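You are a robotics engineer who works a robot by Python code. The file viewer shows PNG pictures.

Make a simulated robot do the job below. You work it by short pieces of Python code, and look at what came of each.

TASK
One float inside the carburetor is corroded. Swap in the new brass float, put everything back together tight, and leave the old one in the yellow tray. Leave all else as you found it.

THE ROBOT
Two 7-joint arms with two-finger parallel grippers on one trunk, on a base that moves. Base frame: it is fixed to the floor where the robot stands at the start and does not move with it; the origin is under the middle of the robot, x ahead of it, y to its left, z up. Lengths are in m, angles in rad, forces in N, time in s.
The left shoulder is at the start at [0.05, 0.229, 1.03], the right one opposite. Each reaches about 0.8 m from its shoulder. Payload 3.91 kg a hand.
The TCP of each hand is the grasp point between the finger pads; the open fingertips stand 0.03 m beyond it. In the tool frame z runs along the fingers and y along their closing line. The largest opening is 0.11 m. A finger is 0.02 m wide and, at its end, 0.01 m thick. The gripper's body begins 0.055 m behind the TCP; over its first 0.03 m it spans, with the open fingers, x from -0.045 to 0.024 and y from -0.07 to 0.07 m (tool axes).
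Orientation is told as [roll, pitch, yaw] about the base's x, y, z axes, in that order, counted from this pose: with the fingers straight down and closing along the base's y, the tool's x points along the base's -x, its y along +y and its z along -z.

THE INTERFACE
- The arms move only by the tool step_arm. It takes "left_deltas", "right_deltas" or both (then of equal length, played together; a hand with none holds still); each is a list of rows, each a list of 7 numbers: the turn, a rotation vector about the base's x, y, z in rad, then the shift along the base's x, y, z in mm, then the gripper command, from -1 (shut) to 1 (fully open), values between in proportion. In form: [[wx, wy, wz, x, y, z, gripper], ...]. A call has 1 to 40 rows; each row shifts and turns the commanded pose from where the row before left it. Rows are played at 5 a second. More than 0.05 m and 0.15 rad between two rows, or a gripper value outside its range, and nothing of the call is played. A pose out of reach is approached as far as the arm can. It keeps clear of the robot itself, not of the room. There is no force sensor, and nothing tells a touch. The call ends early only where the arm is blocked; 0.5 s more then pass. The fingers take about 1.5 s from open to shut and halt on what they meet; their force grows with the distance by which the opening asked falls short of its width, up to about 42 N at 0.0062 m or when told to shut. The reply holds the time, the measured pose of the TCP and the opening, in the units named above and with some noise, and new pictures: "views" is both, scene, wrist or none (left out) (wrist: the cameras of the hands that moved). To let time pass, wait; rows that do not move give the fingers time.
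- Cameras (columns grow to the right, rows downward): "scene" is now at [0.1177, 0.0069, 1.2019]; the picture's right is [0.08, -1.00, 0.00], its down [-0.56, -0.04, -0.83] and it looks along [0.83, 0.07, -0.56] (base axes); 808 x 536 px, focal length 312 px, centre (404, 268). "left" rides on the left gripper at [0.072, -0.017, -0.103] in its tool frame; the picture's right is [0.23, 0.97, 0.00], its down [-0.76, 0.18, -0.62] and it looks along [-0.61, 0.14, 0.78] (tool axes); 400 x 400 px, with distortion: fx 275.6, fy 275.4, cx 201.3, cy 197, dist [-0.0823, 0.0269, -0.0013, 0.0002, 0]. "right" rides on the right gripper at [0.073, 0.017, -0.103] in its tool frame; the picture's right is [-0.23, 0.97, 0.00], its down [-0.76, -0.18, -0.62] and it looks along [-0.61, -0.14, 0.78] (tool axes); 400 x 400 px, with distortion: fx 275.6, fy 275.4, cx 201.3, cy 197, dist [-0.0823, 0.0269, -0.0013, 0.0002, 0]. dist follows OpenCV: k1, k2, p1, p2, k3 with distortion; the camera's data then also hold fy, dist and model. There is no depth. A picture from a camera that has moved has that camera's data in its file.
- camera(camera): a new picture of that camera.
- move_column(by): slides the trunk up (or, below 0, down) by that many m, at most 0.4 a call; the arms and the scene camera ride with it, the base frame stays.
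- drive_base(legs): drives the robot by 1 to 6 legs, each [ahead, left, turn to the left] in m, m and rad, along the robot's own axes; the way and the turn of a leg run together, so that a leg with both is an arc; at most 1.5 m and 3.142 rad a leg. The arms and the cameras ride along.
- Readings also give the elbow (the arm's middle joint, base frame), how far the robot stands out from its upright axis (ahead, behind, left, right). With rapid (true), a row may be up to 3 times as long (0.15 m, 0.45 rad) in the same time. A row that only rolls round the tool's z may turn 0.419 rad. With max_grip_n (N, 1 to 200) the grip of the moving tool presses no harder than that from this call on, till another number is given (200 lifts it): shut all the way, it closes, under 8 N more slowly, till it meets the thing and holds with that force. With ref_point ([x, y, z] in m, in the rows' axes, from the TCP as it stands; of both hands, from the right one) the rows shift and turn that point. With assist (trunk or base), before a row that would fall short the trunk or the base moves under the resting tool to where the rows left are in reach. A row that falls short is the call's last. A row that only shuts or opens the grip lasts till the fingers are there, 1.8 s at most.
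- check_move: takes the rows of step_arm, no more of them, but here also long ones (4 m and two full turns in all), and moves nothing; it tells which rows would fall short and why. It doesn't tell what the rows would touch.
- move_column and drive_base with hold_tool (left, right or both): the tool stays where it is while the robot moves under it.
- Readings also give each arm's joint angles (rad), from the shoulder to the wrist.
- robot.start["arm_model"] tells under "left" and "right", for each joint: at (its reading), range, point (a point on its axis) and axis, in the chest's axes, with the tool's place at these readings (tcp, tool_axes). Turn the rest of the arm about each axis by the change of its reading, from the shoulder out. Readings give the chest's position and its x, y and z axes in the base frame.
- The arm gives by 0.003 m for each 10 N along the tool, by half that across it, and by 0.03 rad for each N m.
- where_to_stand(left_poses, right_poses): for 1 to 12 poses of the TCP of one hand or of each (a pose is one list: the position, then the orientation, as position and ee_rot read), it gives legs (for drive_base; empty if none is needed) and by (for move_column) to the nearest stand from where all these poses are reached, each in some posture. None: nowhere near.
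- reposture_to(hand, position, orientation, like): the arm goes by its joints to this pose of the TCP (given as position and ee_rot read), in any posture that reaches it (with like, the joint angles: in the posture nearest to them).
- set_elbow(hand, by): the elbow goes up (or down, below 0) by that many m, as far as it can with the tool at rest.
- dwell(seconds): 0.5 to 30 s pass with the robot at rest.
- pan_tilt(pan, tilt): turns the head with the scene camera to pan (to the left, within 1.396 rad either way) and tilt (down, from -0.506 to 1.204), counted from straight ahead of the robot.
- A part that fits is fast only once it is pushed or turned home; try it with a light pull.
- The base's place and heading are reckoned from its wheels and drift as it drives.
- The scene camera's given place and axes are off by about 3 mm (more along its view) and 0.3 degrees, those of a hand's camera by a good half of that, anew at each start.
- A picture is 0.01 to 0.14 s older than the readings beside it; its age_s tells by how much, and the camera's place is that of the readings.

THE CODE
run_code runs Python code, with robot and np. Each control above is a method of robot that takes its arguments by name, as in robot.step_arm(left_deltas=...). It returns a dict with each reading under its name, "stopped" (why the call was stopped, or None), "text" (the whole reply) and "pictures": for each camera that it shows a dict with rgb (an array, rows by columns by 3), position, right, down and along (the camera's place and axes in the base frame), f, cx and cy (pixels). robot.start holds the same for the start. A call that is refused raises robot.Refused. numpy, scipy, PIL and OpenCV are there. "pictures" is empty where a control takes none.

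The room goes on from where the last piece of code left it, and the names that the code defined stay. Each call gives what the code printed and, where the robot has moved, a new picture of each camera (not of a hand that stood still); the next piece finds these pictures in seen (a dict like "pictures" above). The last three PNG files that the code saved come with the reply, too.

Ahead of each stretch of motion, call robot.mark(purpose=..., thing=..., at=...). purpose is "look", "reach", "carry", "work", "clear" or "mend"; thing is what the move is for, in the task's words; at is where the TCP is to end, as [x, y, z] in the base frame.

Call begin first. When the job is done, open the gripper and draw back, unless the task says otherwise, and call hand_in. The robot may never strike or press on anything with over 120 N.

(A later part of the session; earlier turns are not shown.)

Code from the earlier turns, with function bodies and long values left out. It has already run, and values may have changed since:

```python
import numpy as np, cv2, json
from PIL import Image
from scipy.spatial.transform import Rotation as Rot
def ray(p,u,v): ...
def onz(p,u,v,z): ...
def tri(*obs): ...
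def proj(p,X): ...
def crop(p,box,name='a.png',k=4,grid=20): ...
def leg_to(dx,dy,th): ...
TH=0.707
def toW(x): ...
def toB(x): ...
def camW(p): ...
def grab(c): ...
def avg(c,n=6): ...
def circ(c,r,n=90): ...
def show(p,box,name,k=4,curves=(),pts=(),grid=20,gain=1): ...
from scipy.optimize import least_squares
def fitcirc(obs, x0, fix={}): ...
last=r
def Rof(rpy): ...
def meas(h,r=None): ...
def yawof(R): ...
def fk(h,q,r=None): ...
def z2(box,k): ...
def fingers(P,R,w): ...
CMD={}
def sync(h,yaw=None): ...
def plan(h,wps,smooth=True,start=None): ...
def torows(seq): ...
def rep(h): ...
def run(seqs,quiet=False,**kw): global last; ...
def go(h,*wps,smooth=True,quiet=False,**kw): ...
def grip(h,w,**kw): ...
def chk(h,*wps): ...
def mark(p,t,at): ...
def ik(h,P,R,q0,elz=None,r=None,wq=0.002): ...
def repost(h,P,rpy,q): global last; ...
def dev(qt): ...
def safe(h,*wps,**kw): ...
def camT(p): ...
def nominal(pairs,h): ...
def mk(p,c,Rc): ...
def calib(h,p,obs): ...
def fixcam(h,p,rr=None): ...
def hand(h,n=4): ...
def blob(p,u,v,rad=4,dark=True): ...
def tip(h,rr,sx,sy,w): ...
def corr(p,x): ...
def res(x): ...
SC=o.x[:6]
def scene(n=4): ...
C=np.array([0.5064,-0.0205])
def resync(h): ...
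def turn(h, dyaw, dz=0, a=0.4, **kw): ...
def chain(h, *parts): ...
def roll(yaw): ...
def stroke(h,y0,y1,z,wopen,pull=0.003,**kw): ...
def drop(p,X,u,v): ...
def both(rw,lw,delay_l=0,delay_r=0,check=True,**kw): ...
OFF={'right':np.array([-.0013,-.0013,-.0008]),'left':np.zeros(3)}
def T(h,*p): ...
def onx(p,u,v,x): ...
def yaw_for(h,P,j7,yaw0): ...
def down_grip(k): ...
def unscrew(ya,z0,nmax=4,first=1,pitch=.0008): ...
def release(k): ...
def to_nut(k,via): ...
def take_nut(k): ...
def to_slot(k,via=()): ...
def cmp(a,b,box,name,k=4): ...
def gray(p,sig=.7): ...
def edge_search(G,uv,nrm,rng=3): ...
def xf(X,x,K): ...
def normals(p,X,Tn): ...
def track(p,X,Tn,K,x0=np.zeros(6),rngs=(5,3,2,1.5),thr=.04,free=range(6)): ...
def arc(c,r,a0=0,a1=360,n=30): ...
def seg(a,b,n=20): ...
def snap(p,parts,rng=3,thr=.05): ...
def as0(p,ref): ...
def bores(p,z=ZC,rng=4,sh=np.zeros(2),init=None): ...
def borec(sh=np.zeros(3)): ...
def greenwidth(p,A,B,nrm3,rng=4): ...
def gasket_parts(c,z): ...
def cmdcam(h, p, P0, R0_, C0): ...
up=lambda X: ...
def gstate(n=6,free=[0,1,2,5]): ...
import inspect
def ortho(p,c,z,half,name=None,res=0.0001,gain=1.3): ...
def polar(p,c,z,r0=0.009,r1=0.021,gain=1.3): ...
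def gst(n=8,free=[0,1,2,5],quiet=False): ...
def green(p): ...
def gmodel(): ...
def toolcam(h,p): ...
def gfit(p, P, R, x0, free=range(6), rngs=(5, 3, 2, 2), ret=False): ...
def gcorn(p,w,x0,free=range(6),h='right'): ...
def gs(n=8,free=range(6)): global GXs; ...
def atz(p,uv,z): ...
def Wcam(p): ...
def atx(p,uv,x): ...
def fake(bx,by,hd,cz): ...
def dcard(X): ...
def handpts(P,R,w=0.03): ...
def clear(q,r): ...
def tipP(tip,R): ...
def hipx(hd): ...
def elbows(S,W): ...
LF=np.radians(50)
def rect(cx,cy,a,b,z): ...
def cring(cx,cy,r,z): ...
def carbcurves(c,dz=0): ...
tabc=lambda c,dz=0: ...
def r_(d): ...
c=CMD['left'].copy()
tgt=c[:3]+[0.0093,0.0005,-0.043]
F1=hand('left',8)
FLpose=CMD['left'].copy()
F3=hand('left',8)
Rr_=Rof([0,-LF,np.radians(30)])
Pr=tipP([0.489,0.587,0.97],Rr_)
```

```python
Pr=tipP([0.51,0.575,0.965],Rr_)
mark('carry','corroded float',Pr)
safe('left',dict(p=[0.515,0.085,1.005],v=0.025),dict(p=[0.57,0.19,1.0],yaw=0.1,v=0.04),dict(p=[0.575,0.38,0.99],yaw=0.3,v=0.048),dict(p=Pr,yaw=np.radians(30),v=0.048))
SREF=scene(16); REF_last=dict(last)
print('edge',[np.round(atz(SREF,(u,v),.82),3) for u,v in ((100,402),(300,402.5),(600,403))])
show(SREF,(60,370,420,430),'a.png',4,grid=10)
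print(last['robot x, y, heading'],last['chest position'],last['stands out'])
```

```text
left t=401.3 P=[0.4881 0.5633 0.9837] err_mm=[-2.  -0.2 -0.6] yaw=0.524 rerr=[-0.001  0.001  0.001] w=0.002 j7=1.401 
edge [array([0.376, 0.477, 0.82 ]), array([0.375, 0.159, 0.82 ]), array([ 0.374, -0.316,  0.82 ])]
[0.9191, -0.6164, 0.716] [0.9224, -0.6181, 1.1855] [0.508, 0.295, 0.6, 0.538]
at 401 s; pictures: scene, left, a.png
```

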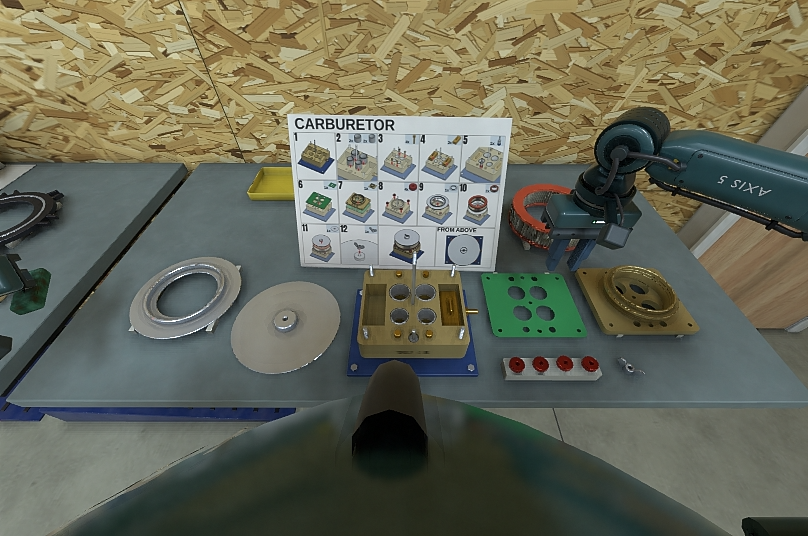

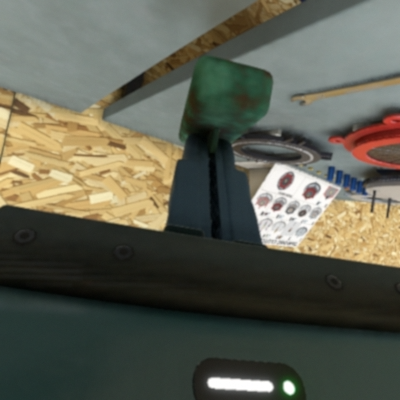

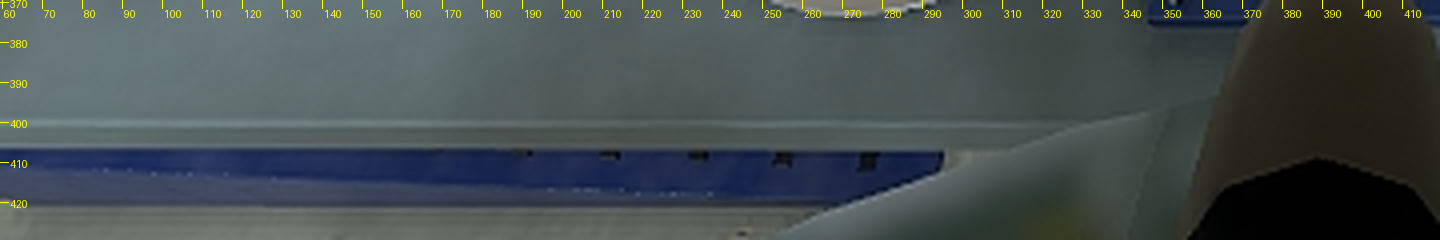

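```python
def odo(r=None):
    r=r or last; x,y,a=r['robot x, y, heading']; return np.r_[toW([x,y,0])[:2],a-TH]
def rot2(a): return np.array([[np.cos(a),-np.sin(a)],[np.sin(a),np.cos(a)]])
def leg(o,t):
    th=t[2]-o[2]; d=rot2(-o[2])@(np.array(t[:2])-o[:2]); k=(th/2)/np.sin(th/2) if abs(th)>1e-6 else 1
    return [float(v) for v in (*(k*rot2(-th/2)@d),th)]
def drive(t):
    global last
    o=odo(); lg=leg(o,t); print('leg',np.round(lg,3))
    last=robot.drive_base(legs=[lg]); n=odo(); print(last['stopped'],last['text'][:200].replace('\n',' | ')); print('odo',np.round(o,4),'->',np.round(n,4))
    for h in CMD:
        CMD[h][:2]=n[:2]+rot2(n[2]-o[2])@(CMD[h][:2]-o[:2]); CMD[h][5]+=n[2]-o[2]; rep(h)
ODO0=odo()
mark('carry','corroded float',[0.85,0.39,0.984])
drive([0.173,0.263,np.radians(-45)])
SF=scene(8)
F4=hand('left',6); Image.fromarray(F4['rgb']).resize((800,800),Image.LANCZOS).save('a.png')
Image.fromarray(SF['rgb']).resize((1616,1072),Image.LANCZOS).save('b.png')
```

```text
leg [-0.029  0.279 -0.794]
None clock: 404.3 | left_position: [1.2483, 0.1648, 0.9838] | left_ee_rot: [-0.002, -0.87, 0.447] | left_width: 0.002 | left_joint angles: [0.897, 1.862, -1.321, 2.051, 0.569, -0.665, 1.396] | left_elbow: [0.8509, 0
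odo [0.0967 0.0009 0.009 ] -> [ 0.1738  0.2609 -0.778 ]
left t=404.3 P=[0.8545 0.381  0.9838] err_mm=[ 4.4  1.4 -0.5] yaw=-0.263 rerr=[-0.001  0.003  0.002] w=0.002 j7=1.396 
right t=404.3 P=[ 0.312  -0.2552  0.968 ] err_mm=[ 2.9  3.2 -2. ] yaw=-0.787 rerr=[0.    0.003 0.001] w=0.0259 j7=-2.321
at 404 s; pictures: scene, right, left, a.png, b.png
```

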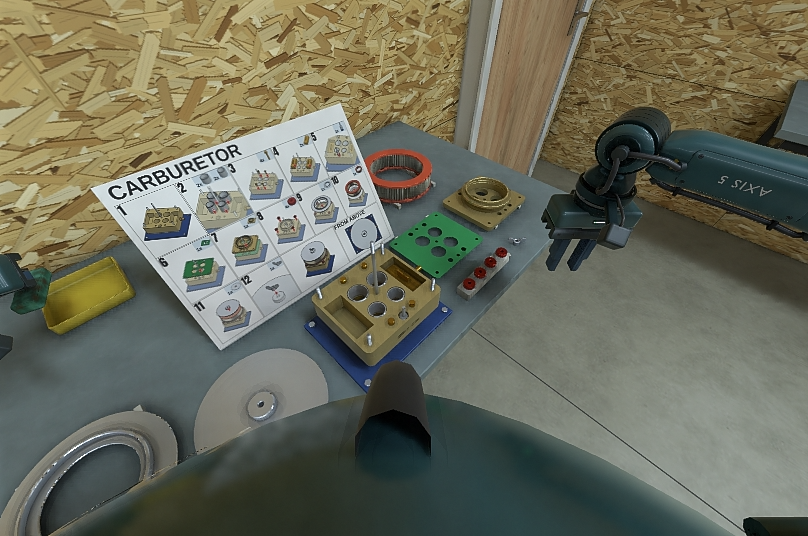

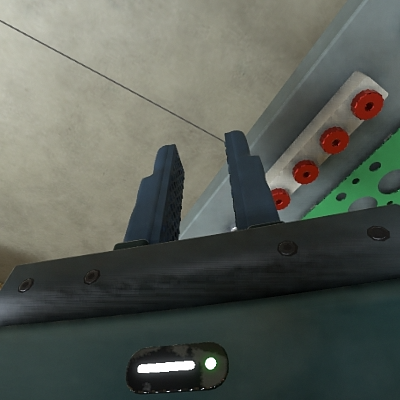

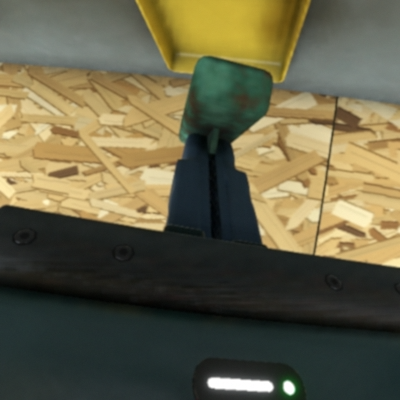

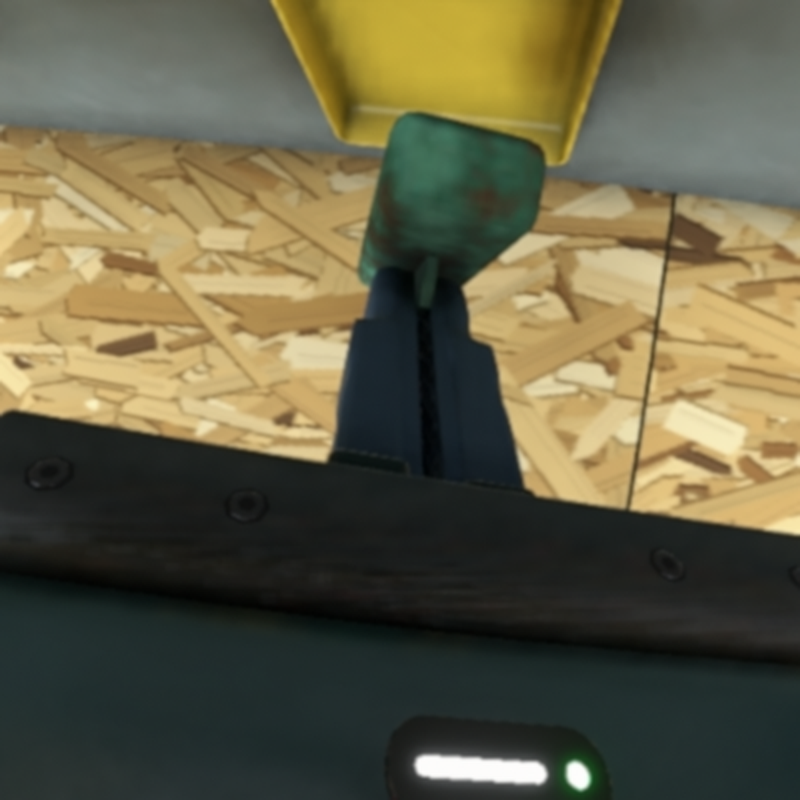

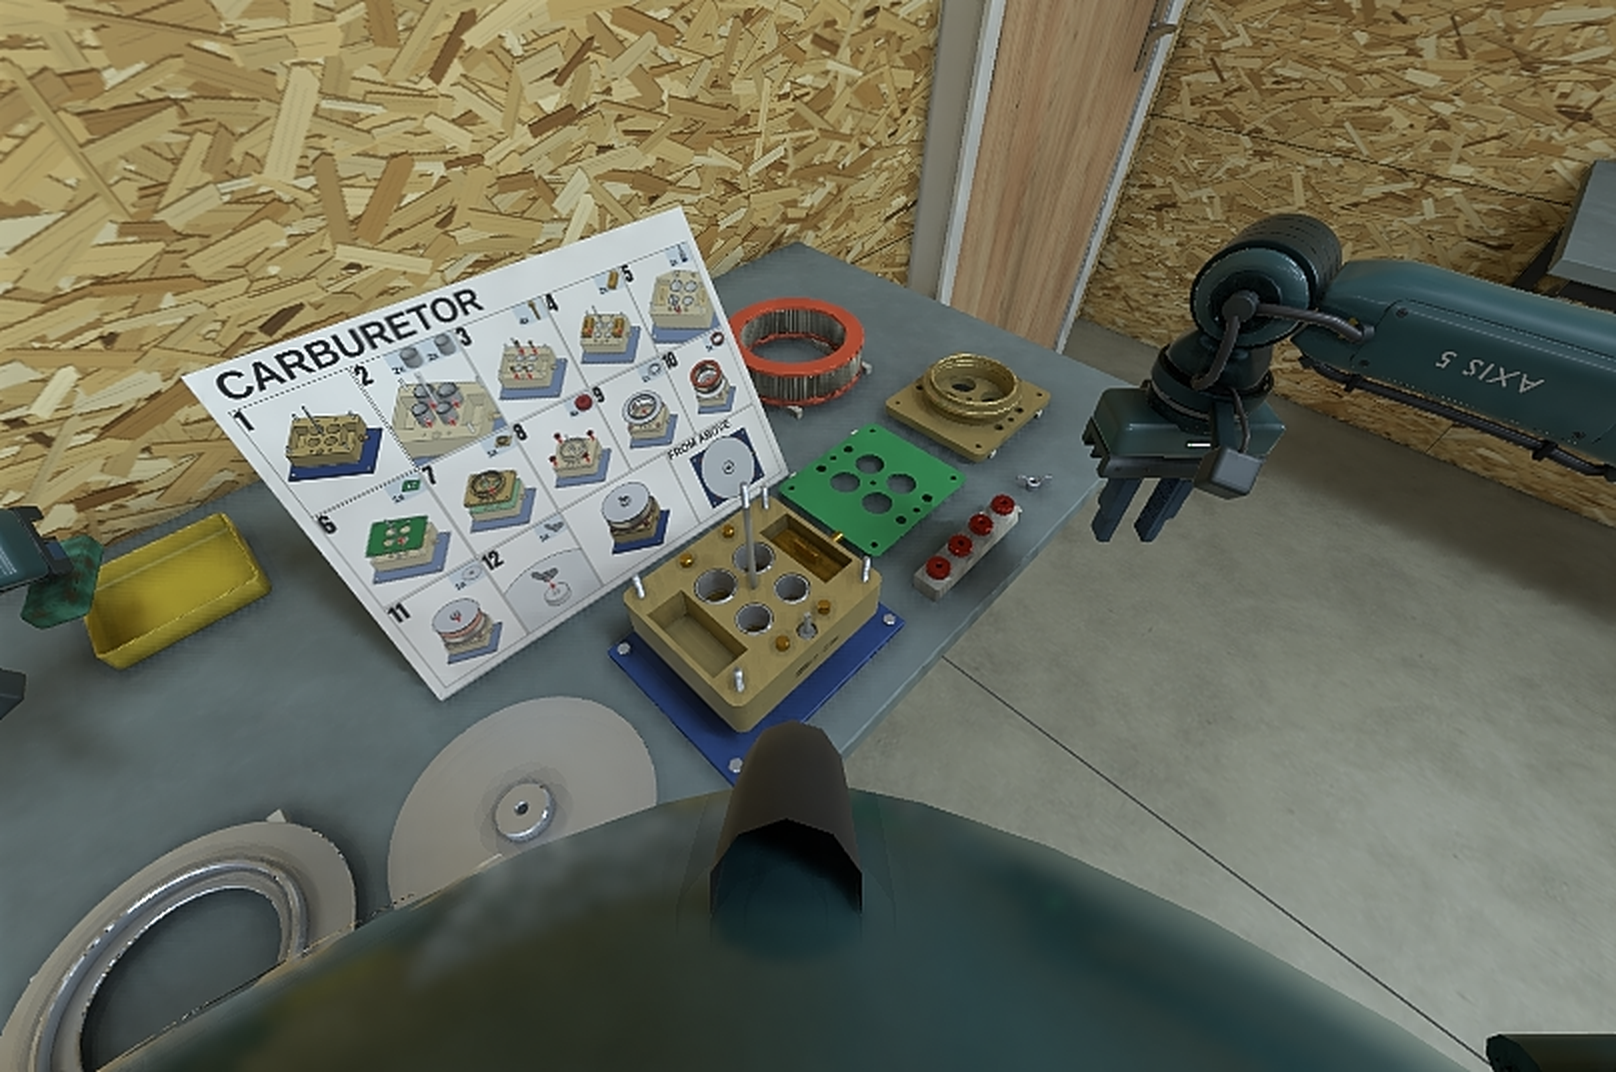

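```python
print(SC)
cardc=[[0.665,0.222,0.82],[0.826,0.22,1.083],[0.822,-0.21,1.08],[0.66,-0.21,0.82],[0.665,0.222,0.82]]
show(SF,(290,230,470,400),'a.png',6,curves=carbcurves(C),grid=10)
show(SF,(0,170,240,370),'b.png',5,curves=[cardc,rect(.97,.355,.065,.06,.843)],grid=10)
show(F4,(120,0,330,110),'c.png',5,curves=[rect(.97,.355,.065,.06,.843)],grid=10)
```

```text
[0.0033 0.0004 0.0042 0.0001 0.004  0.0038]
at 404 s; pictures: a.png, b.png, c.png
```

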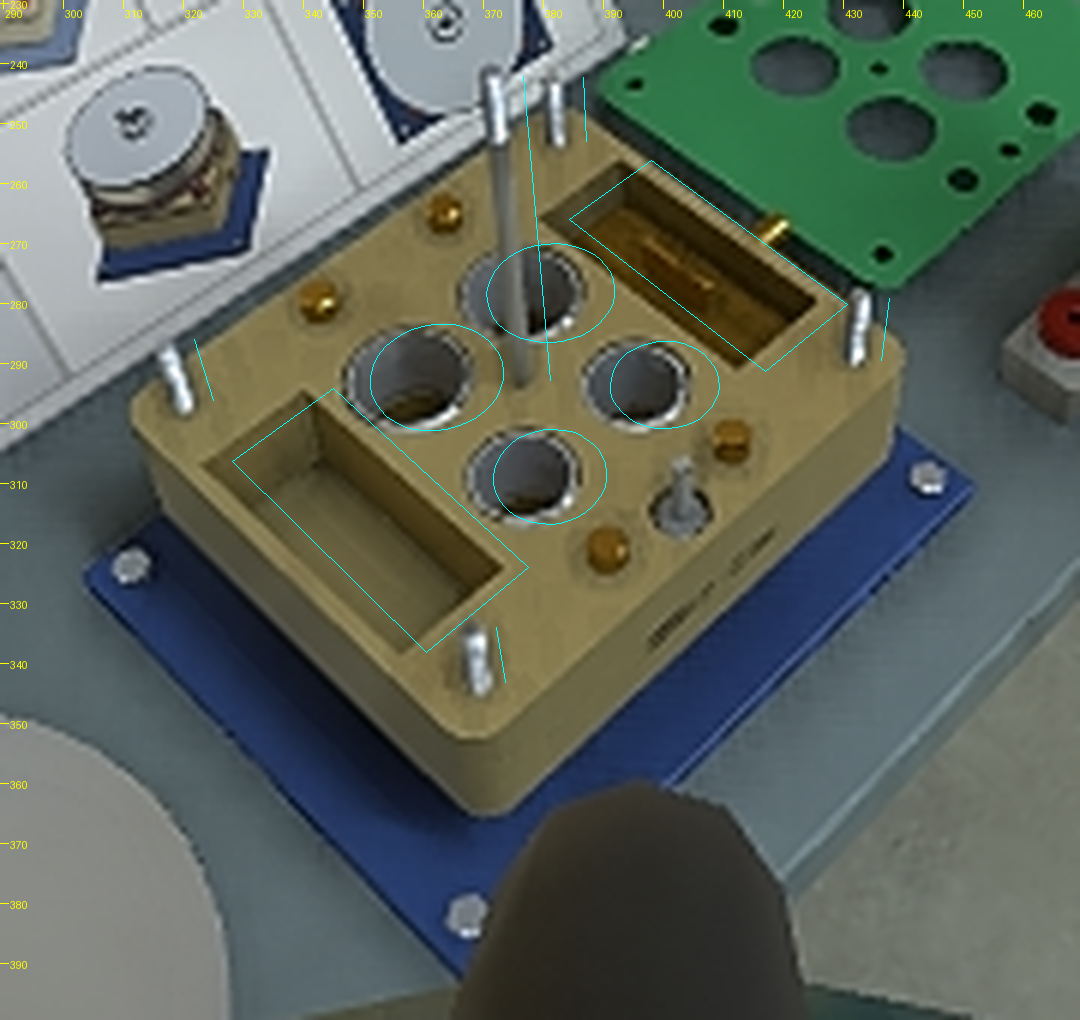

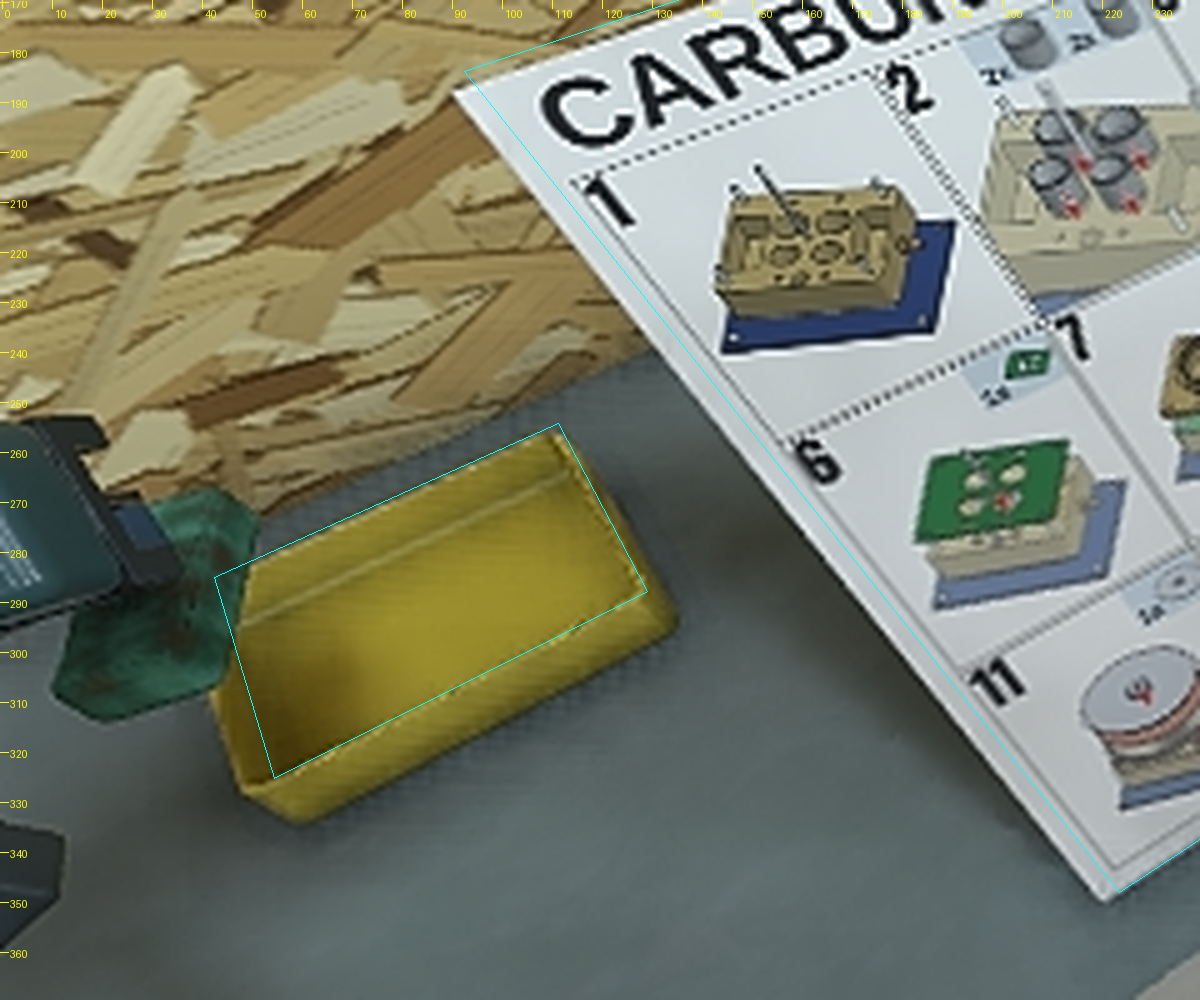

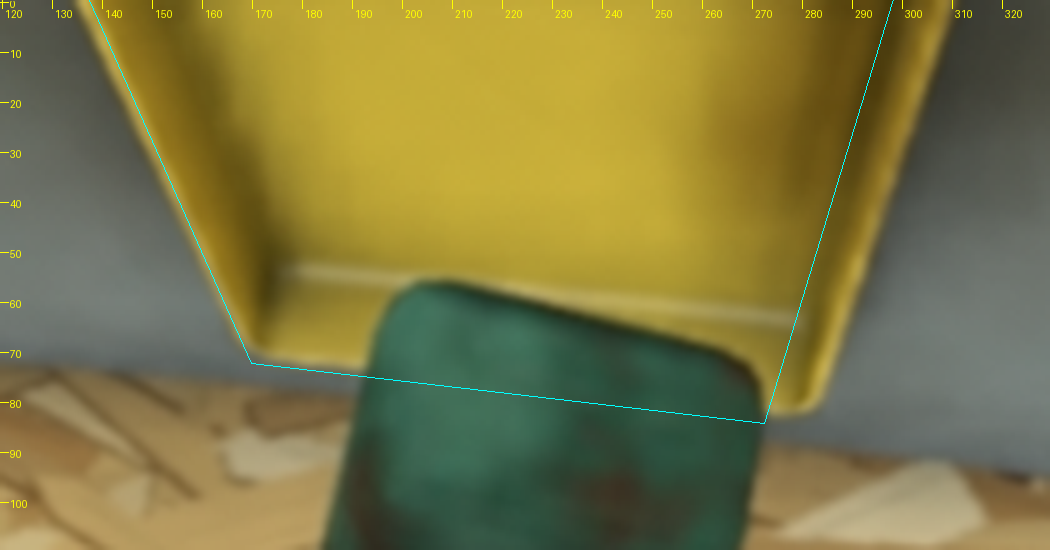

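```python
print('rim far',atz(F4,(280,81),.843),atz(F4,(170,69),.843),'floor edge',atx(F4,(228,57.5),1.026),atx(F4,(180,53),1.026))
OFF['left']=np.array([0.004,0.0015,-0.0003])
tg_=T('left',0.9475,0.364,0.8715)
mark('carry','corroded float',tg_+OFF['left'])
safe('left',dict(p=tg_+[-.02,.005,.075],v=0.025),dict(p=tg_+[0,0,.025],v=0.02),dict(p=tg_,v=0.008))
F5=hand('left',6); Image.fromarray(F5['rgb']).resize((800,800),Image.LANCZOS).save('a.png')
Sx=scene(6); show(Sx,(0,170,240,370),'b.png',5,grid=10)
print(last['chest position'],last['left_joint angles'],toW(last['left_elbow']))
```

```text
rim far [1.0253 0.4219 0.843 ] [1.0273 0.297  0.843 ] floor edge [1.026  0.3611 0.8225] [1.026  0.3055 0.8231]
left t=407.7 P=[0.9477 0.3655 0.8712] err_mm=[ 4.2  3.  -0.6] yaw=-0.263 rerr=[-0.001  0.002  0.003] w=0.002 j7=1.395 
[0.8114, -0.367, 1.1787] [0.777, 1.477, -1.312, 1.511, 0.464, -0.48, 1.395] [0.6186 0.5786 1.1478]
at 408 s; pictures: scene, left, a.png, b.png
```

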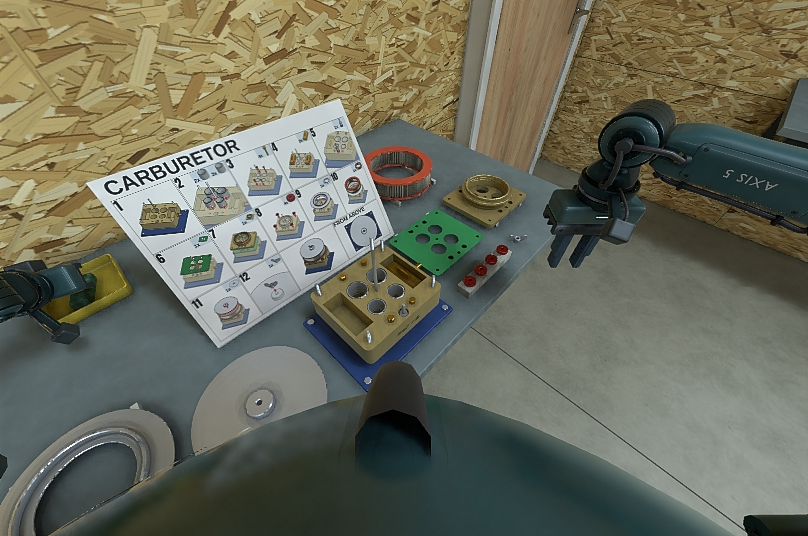

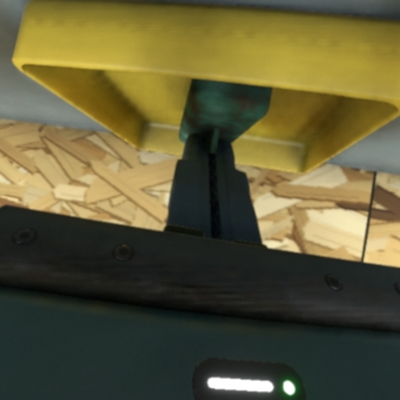

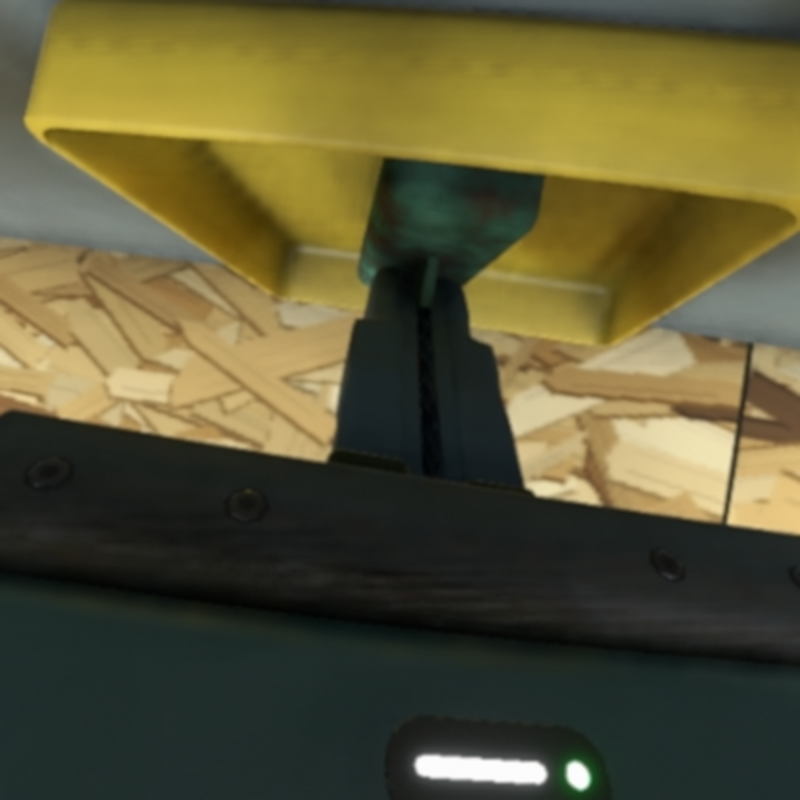

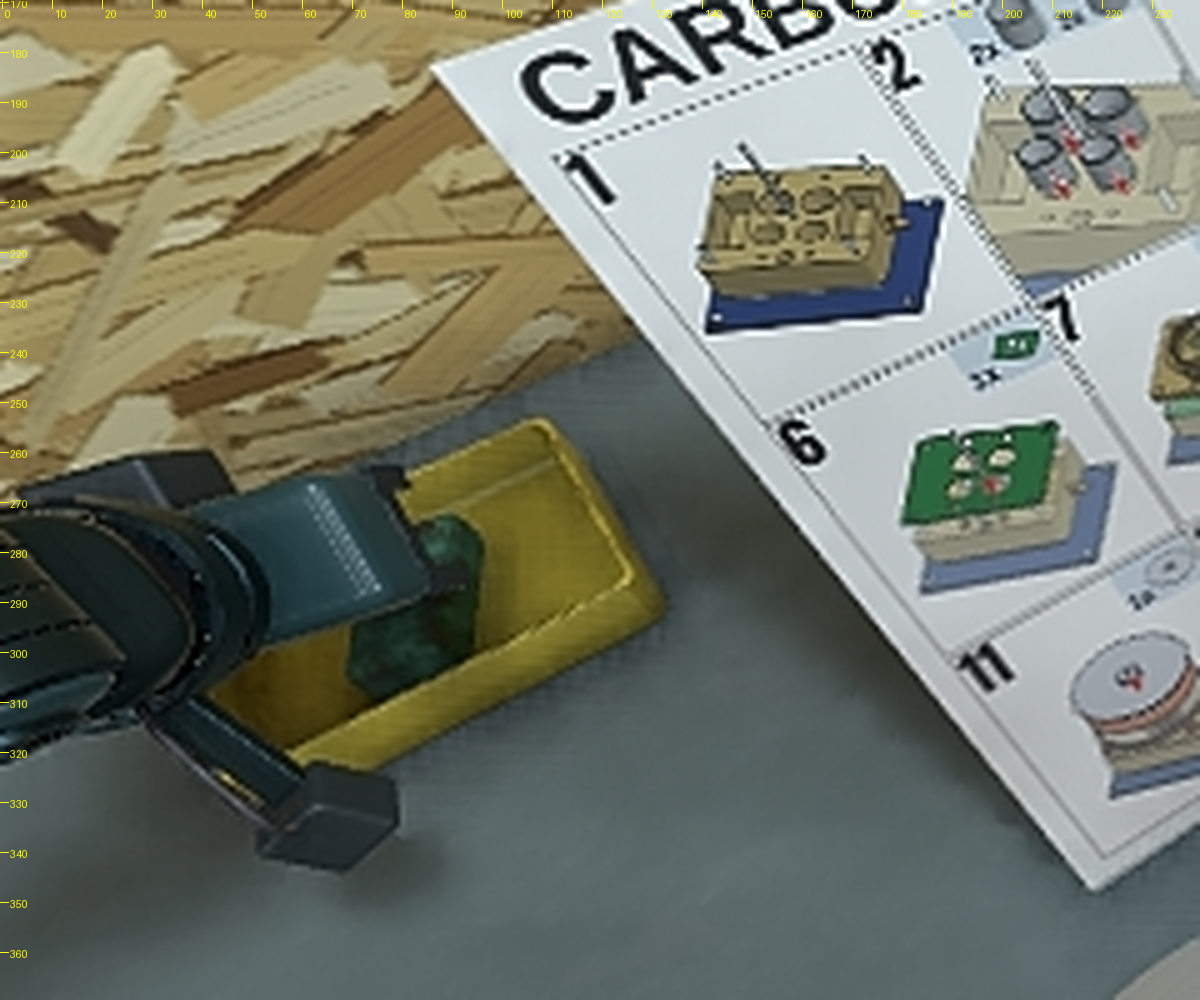

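```python
cb=np.array([0.667,0.82]); ct=np.array([0.829,1.081]); cu=(ct-cb)/np.linalg.norm(ct-cb); cl=np.linalg.norm(ct-cb)
def dcard(X):
    X=np.atleast_2d(X); s=np.clip((X[:,[0,2]]-cb)@cu,0,cl); q=cb+s[:,None]*cu
    return np.sqrt(((X[:,[0,2]]-q)**2).sum(1)+(X[:,1]-np.clip(X[:,1],-.21,.229))**2)
def simclear(seq,step=2):
    q=np.array(last['left_joint angles']); out=[]
    for s_ in list(seq[::step])+[seq[-1]]:
        q,e,el=ik('left',s_[:3]+OFF['left'],Rof(s_[3:6]),q); out.append([e,*clear(q,last)])
    return np.round(np.array(out),3),q,el
def fpose(tip,phi): return T('left',*tipP(tip,Rof([0,-LF,np.radians(phi)])))
wps=[dict(d=[-.004,0,.045],v=.02),dict(p=fpose([0.955,0.27,0.91],-40),yaw=np.radians(-40),v=.03),dict(p=fpose([0.938,0.155,0.893],-60),yaw=np.radians(-60),v=.025)]
o_,q_,el_=simclear(plan('left',wps+[dict(p=fpose([0.96,0.093,0.847],-62),yaw=np.radians(-62),v=.02)]))
print(o_.tolist(),np.round(q_,2),el_)
if o_[:,1:].min()>0.015 and o_[:,0].max()<.001:
    go('left',dict(d=[0,0,-0.0028],n=1),quiet=True)
    mark('clear','corroded float',CMD['left'][:3]+[0,0,.045])
    grip('left',0.028); F6=hand('left',3)
    mark('reach','new brass float',wps[-1]['p']+OFF['left'])
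    safe('left',*wps)
    F7=hand('left',8); Image.fromarray(F7['rgb']).resize((800,800),Image.LANCZOS).save('a.png')
    Sx=scene(6); show(Sx,(0,150,240,370),'b.png',5,grid=10)
```

```text
[[0.0, 0.14, 0.135, 0.129], [0.0, 0.139, 0.133, 0.123], [0.0, 0.136, 0.127, 0.108], [0.0, 0.124, 0.107, 0.078], [0.0, 0.101, 0.083, 0.052], [0.0, 0.074, 0.061, 0.042], [0.0, 0.051, 0.045, 0.046], [0.0, 0.044, 0.041, 0.062], [0.0, 0.039, 0.047, 0.079], [0.0, 0.034, 0.054, 0.088], [0.0, 0.034, 0.054, 0.088]] [ 0.96  0.91 -1.12  0.95  1.78 -0.52 -0.63] [0.6608 0.4306 1.0679]
left t=409.0 P=[0.9484 0.3644 0.8698] err_mm=[4.9 1.9 0.8] yaw=-0.263 rerr=[-0. -0.  0.] w=0.0281 j7=1.407 
left t=412.0 P=[0.9263 0.1746 0.9124] err_mm=[ 3.8  1.1 -0.2] yaw=-1.047 rerr=[ 0.002  0.008 -0.002] w=0.0279 j7=-0.396
at 412 s; pictures: scene, left, a.png, b.png
```

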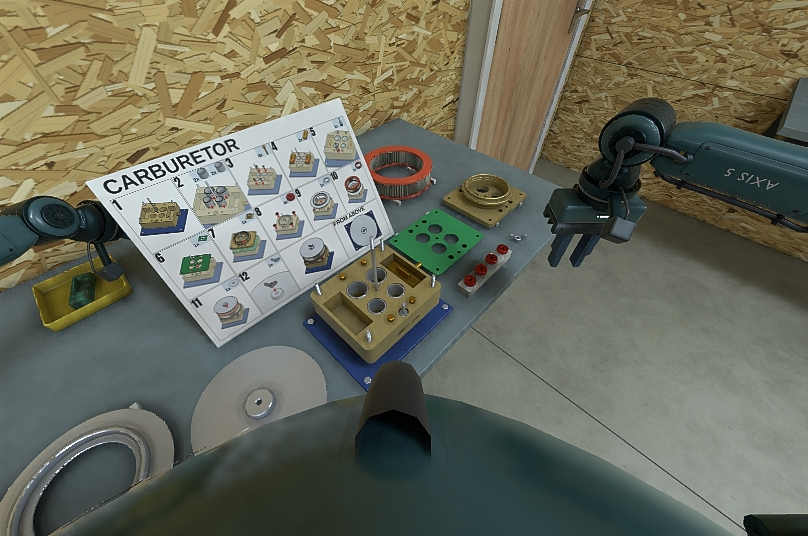

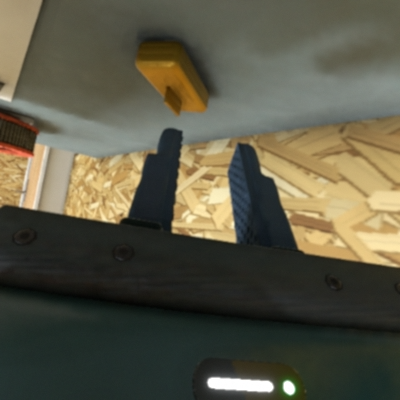

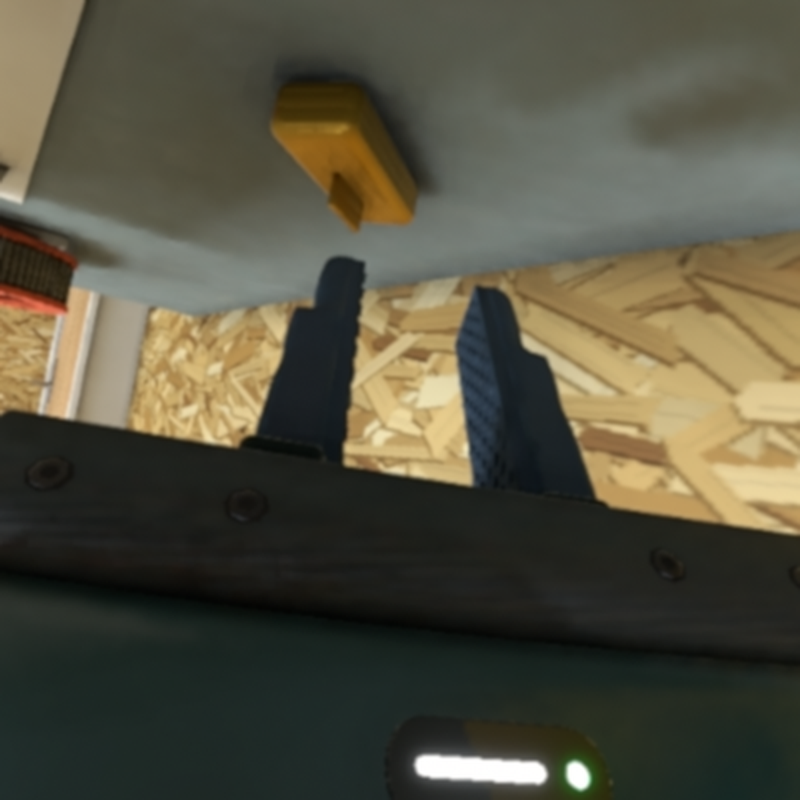

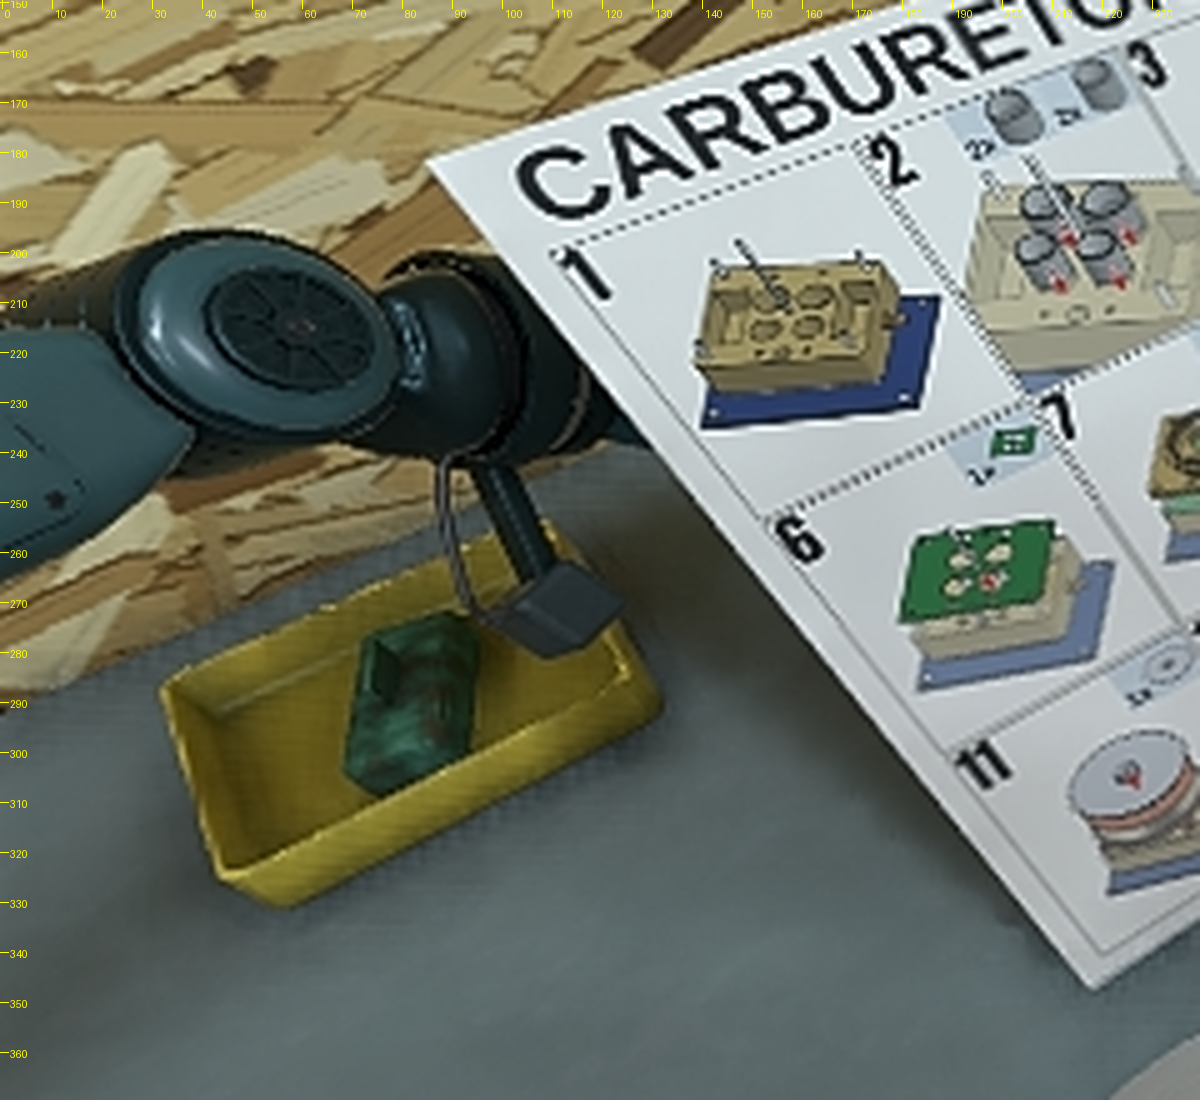

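```python
def fcurves(c,a,z0=.82,L=.039,Wd=.0148,H=.018,R3=None):
    Rm=Rot.from_euler('z',a).as_matrix() if R3 is None else R3; o=np.array([c[0],c[1],z0])
    cs=[rect(0,0,L,Wd,0),rect(0,0,L,Wd,H),[[-.0145,0,H],[-.0145,0,H+.0115],[.0145,0,H+.0115],[.0145,0,H]]]+[[[sx*L,sy*Wd,0],[sx*L,sy*Wd,H]] for sx in(1,-1) for sy in(1,-1)]
    return [np.array(k)@Rm.T+o for k in cs]
show(F7,(120,25,225,130),'a.png',10,gain=1.5,grid=10)
for nm,uv,z in(('tab near base',(167,86.5),.838),('tab near top',(164,99.5),.8495),('tab far top',(179,115),.8495),('tab far base',(181,101),.838)): print(nm,np.round(atz(F7,uv,z),4))
show(F3,(160,40,290,170),'b.png',8,gain=1.7,grid=10,curves=fcurves([.5078-.0007,.0436],0,z0=.872+.070))
print(last['left_joint angles'],toW(last['left_elbow']),clear(np.array(last['left_joint angles']),last))
```

```text
tab near base [0.94   0.0898 0.838 ]
tab near top [0.9383 0.0926 0.8495]
tab far top [0.9632 0.0754 0.8495]
tab far base [0.9619 0.0765 0.838 ]
[0.997, 1.208, -1.239, 1.306, 1.749, -0.48, -0.396] [0.6517 0.5105 1.1128] (np.float64(0.05063028278698252), np.float64(0.043842971309027486), np.float64(0.045199873203973166))
at 412 s; pictures: a.png, b.png
```

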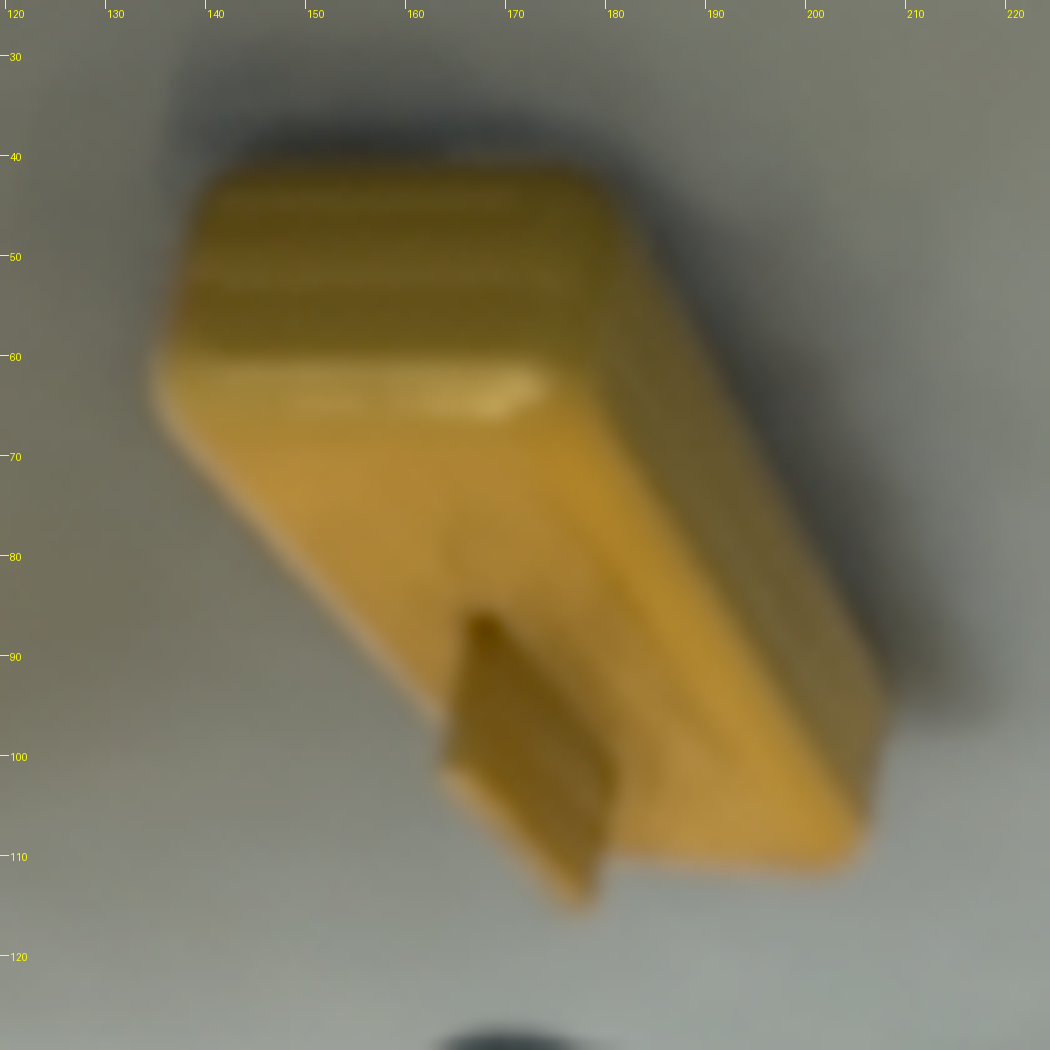

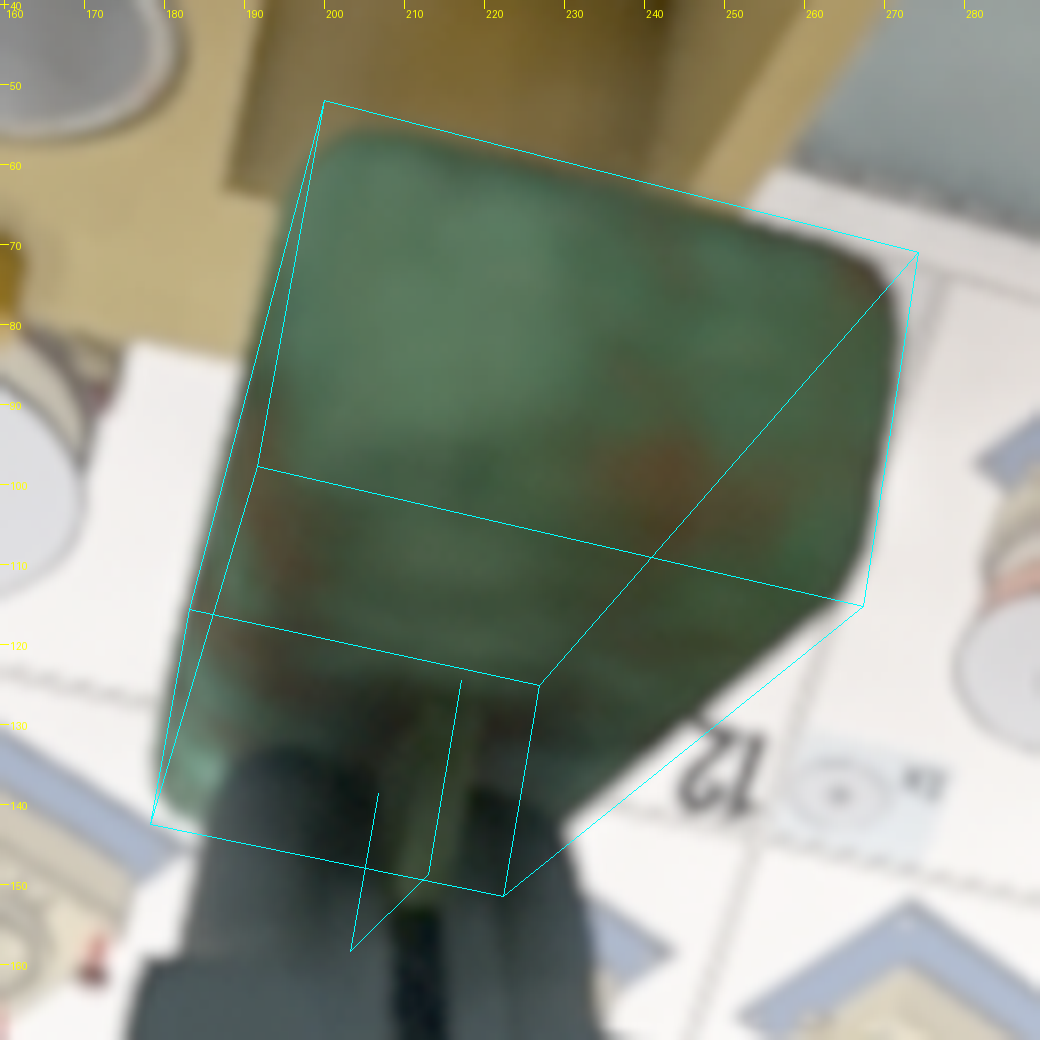

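```python
pts=[((167.3,85.5),(-.0145,0,.018)),((163.5,101),(-.0145,0,.030)),((176.5,115.2),(.0145,0,.030)),((180.3,100.5),(.0145,.001,.018)),
     ((139.5,40.6),(-.039,-.0145,0.0005)),((180,40.3),(-.039,.0145,0.0005)),((134,62),(-.039,-.0145,.0175)),((205.5,112),(.039,.0145,.0175)),((208.5,93),(.039,.0145,0.0005))]
def r_(x):
    Rm=Rot.from_euler('z',x[2]).as_matrix(); z=x[3] if len(x)>3 else .82
    return (proj(F7,np.array([q for _,q in pts])@Rm.T+[x[0],x[1],z])-np.array([u for u,_ in pts])).ravel()
a_=least_squares(r_,[.95,.083,-.6],x_scale=[.001,.001,.01]); print(a_.x,np.round(a_.fun,1))
b_=least_squares(r_,[.95,.083,-.6,.82],x_scale=[.001,.001,.01,.001]); print(b_.x,np.round(b_.fun,1))
NFc=a_.x
show(F7,(120,25,225,130),'a.png',8,gain=1.5,grid=10,curves=fcurves(NFc[:2],NFc[2]))
for phi in(-55,-58,-61,-64):
    tip=np.r_[NFc[:2]+0.0065*np.array([np.cos(np.radians(phi)),np.sin(np.radians(phi))]),.8485]
    o_,q_,el_=simclear(plan('left',[dict(p=fpose(tip+[0,0,.02],phi),yaw=np.radians(phi),v=.02),dict(p=fpose(tip,phi),v=.02)])); print(phi,o_.min(0),o_[:,0].max(),np.round(q_,2))
```

```text
[ 0.9491  0.086  -0.6434] [ 0.2 -2.   0.8 -1.9  1.1 -1.1  1.1 -0.1 -0.3 -0.1 -0.5  0.1 -0.   2.3 -1.3  0.3 -0.9  1.4]
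[ 0.9478  0.0885 -0.6498  0.8214] [ 0.1 -1.8  0.7 -1.4  1.  -0.5  1.1  0.3 -0.6 -0.6  0.  -0.3 -0.4  2.1 -1.2  0.9 -0.8  1.7]
-55 [0.    0.007 0.019 0.044] 0.0 [ 1.04  0.94 -1.32  1.09  1.47 -0.4  -0.1 ]
-58 [0.    0.012 0.023 0.044] 0.0 [ 1.03  0.94 -1.29  1.05  1.62 -0.42 -0.31]
-61 [0.    0.019 0.028 0.044] 0.0 [ 1.01  0.92 -1.24  1.01  1.74 -0.46 -0.49]
-64 [0.    0.025 0.033 0.044] 0.0 [ 1.    0.91 -1.19  0.97  1.83 -0.51 -0.64]
at 412 s; pictures: a.png
```

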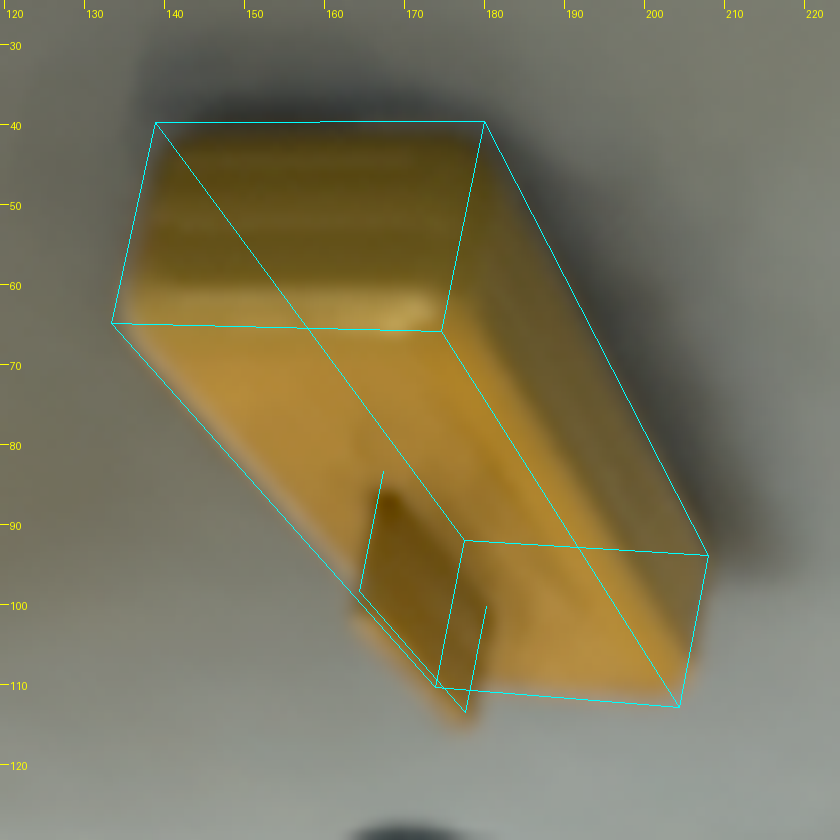

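```python
phi=np.radians(-63); hv=np.array([np.cos(phi),np.sin(phi),0])
Pg=np.r_[NFc[:2],0.8668]-0.0145*hv
mark('reach','new brass float',Pg)
safe('left',dict(p=T('left',*(Pg+[0,0,.018]-0.012*hv)),yaw=phi,v=.015))
F8=hand('left',8)
show(F8,(150,50,290,190),'a.png',8,gain=1.5,grid=10,curves=fcurves(NFc[:2],NFc[2]))
Sx=scene(6); show(Sx,(0,150,240,370),'b.png',4,grid=10)
print(clear(np.array(last['left_joint angles']),last))
```

```text
left t=413.6 P=[0.9361 0.1101 0.885 ] err_mm=[ 3.   2.  -0.1] yaw=-1.100 rerr=[0.002 0.001 0.002] w=0.0279 j7=-0.518 
(np.float64(0.023594579484636245), np.float64(0.036111372033772536), np.float64(0.06929348121990789))
at 414 s; pictures: scene, left, a.png, b.png
```

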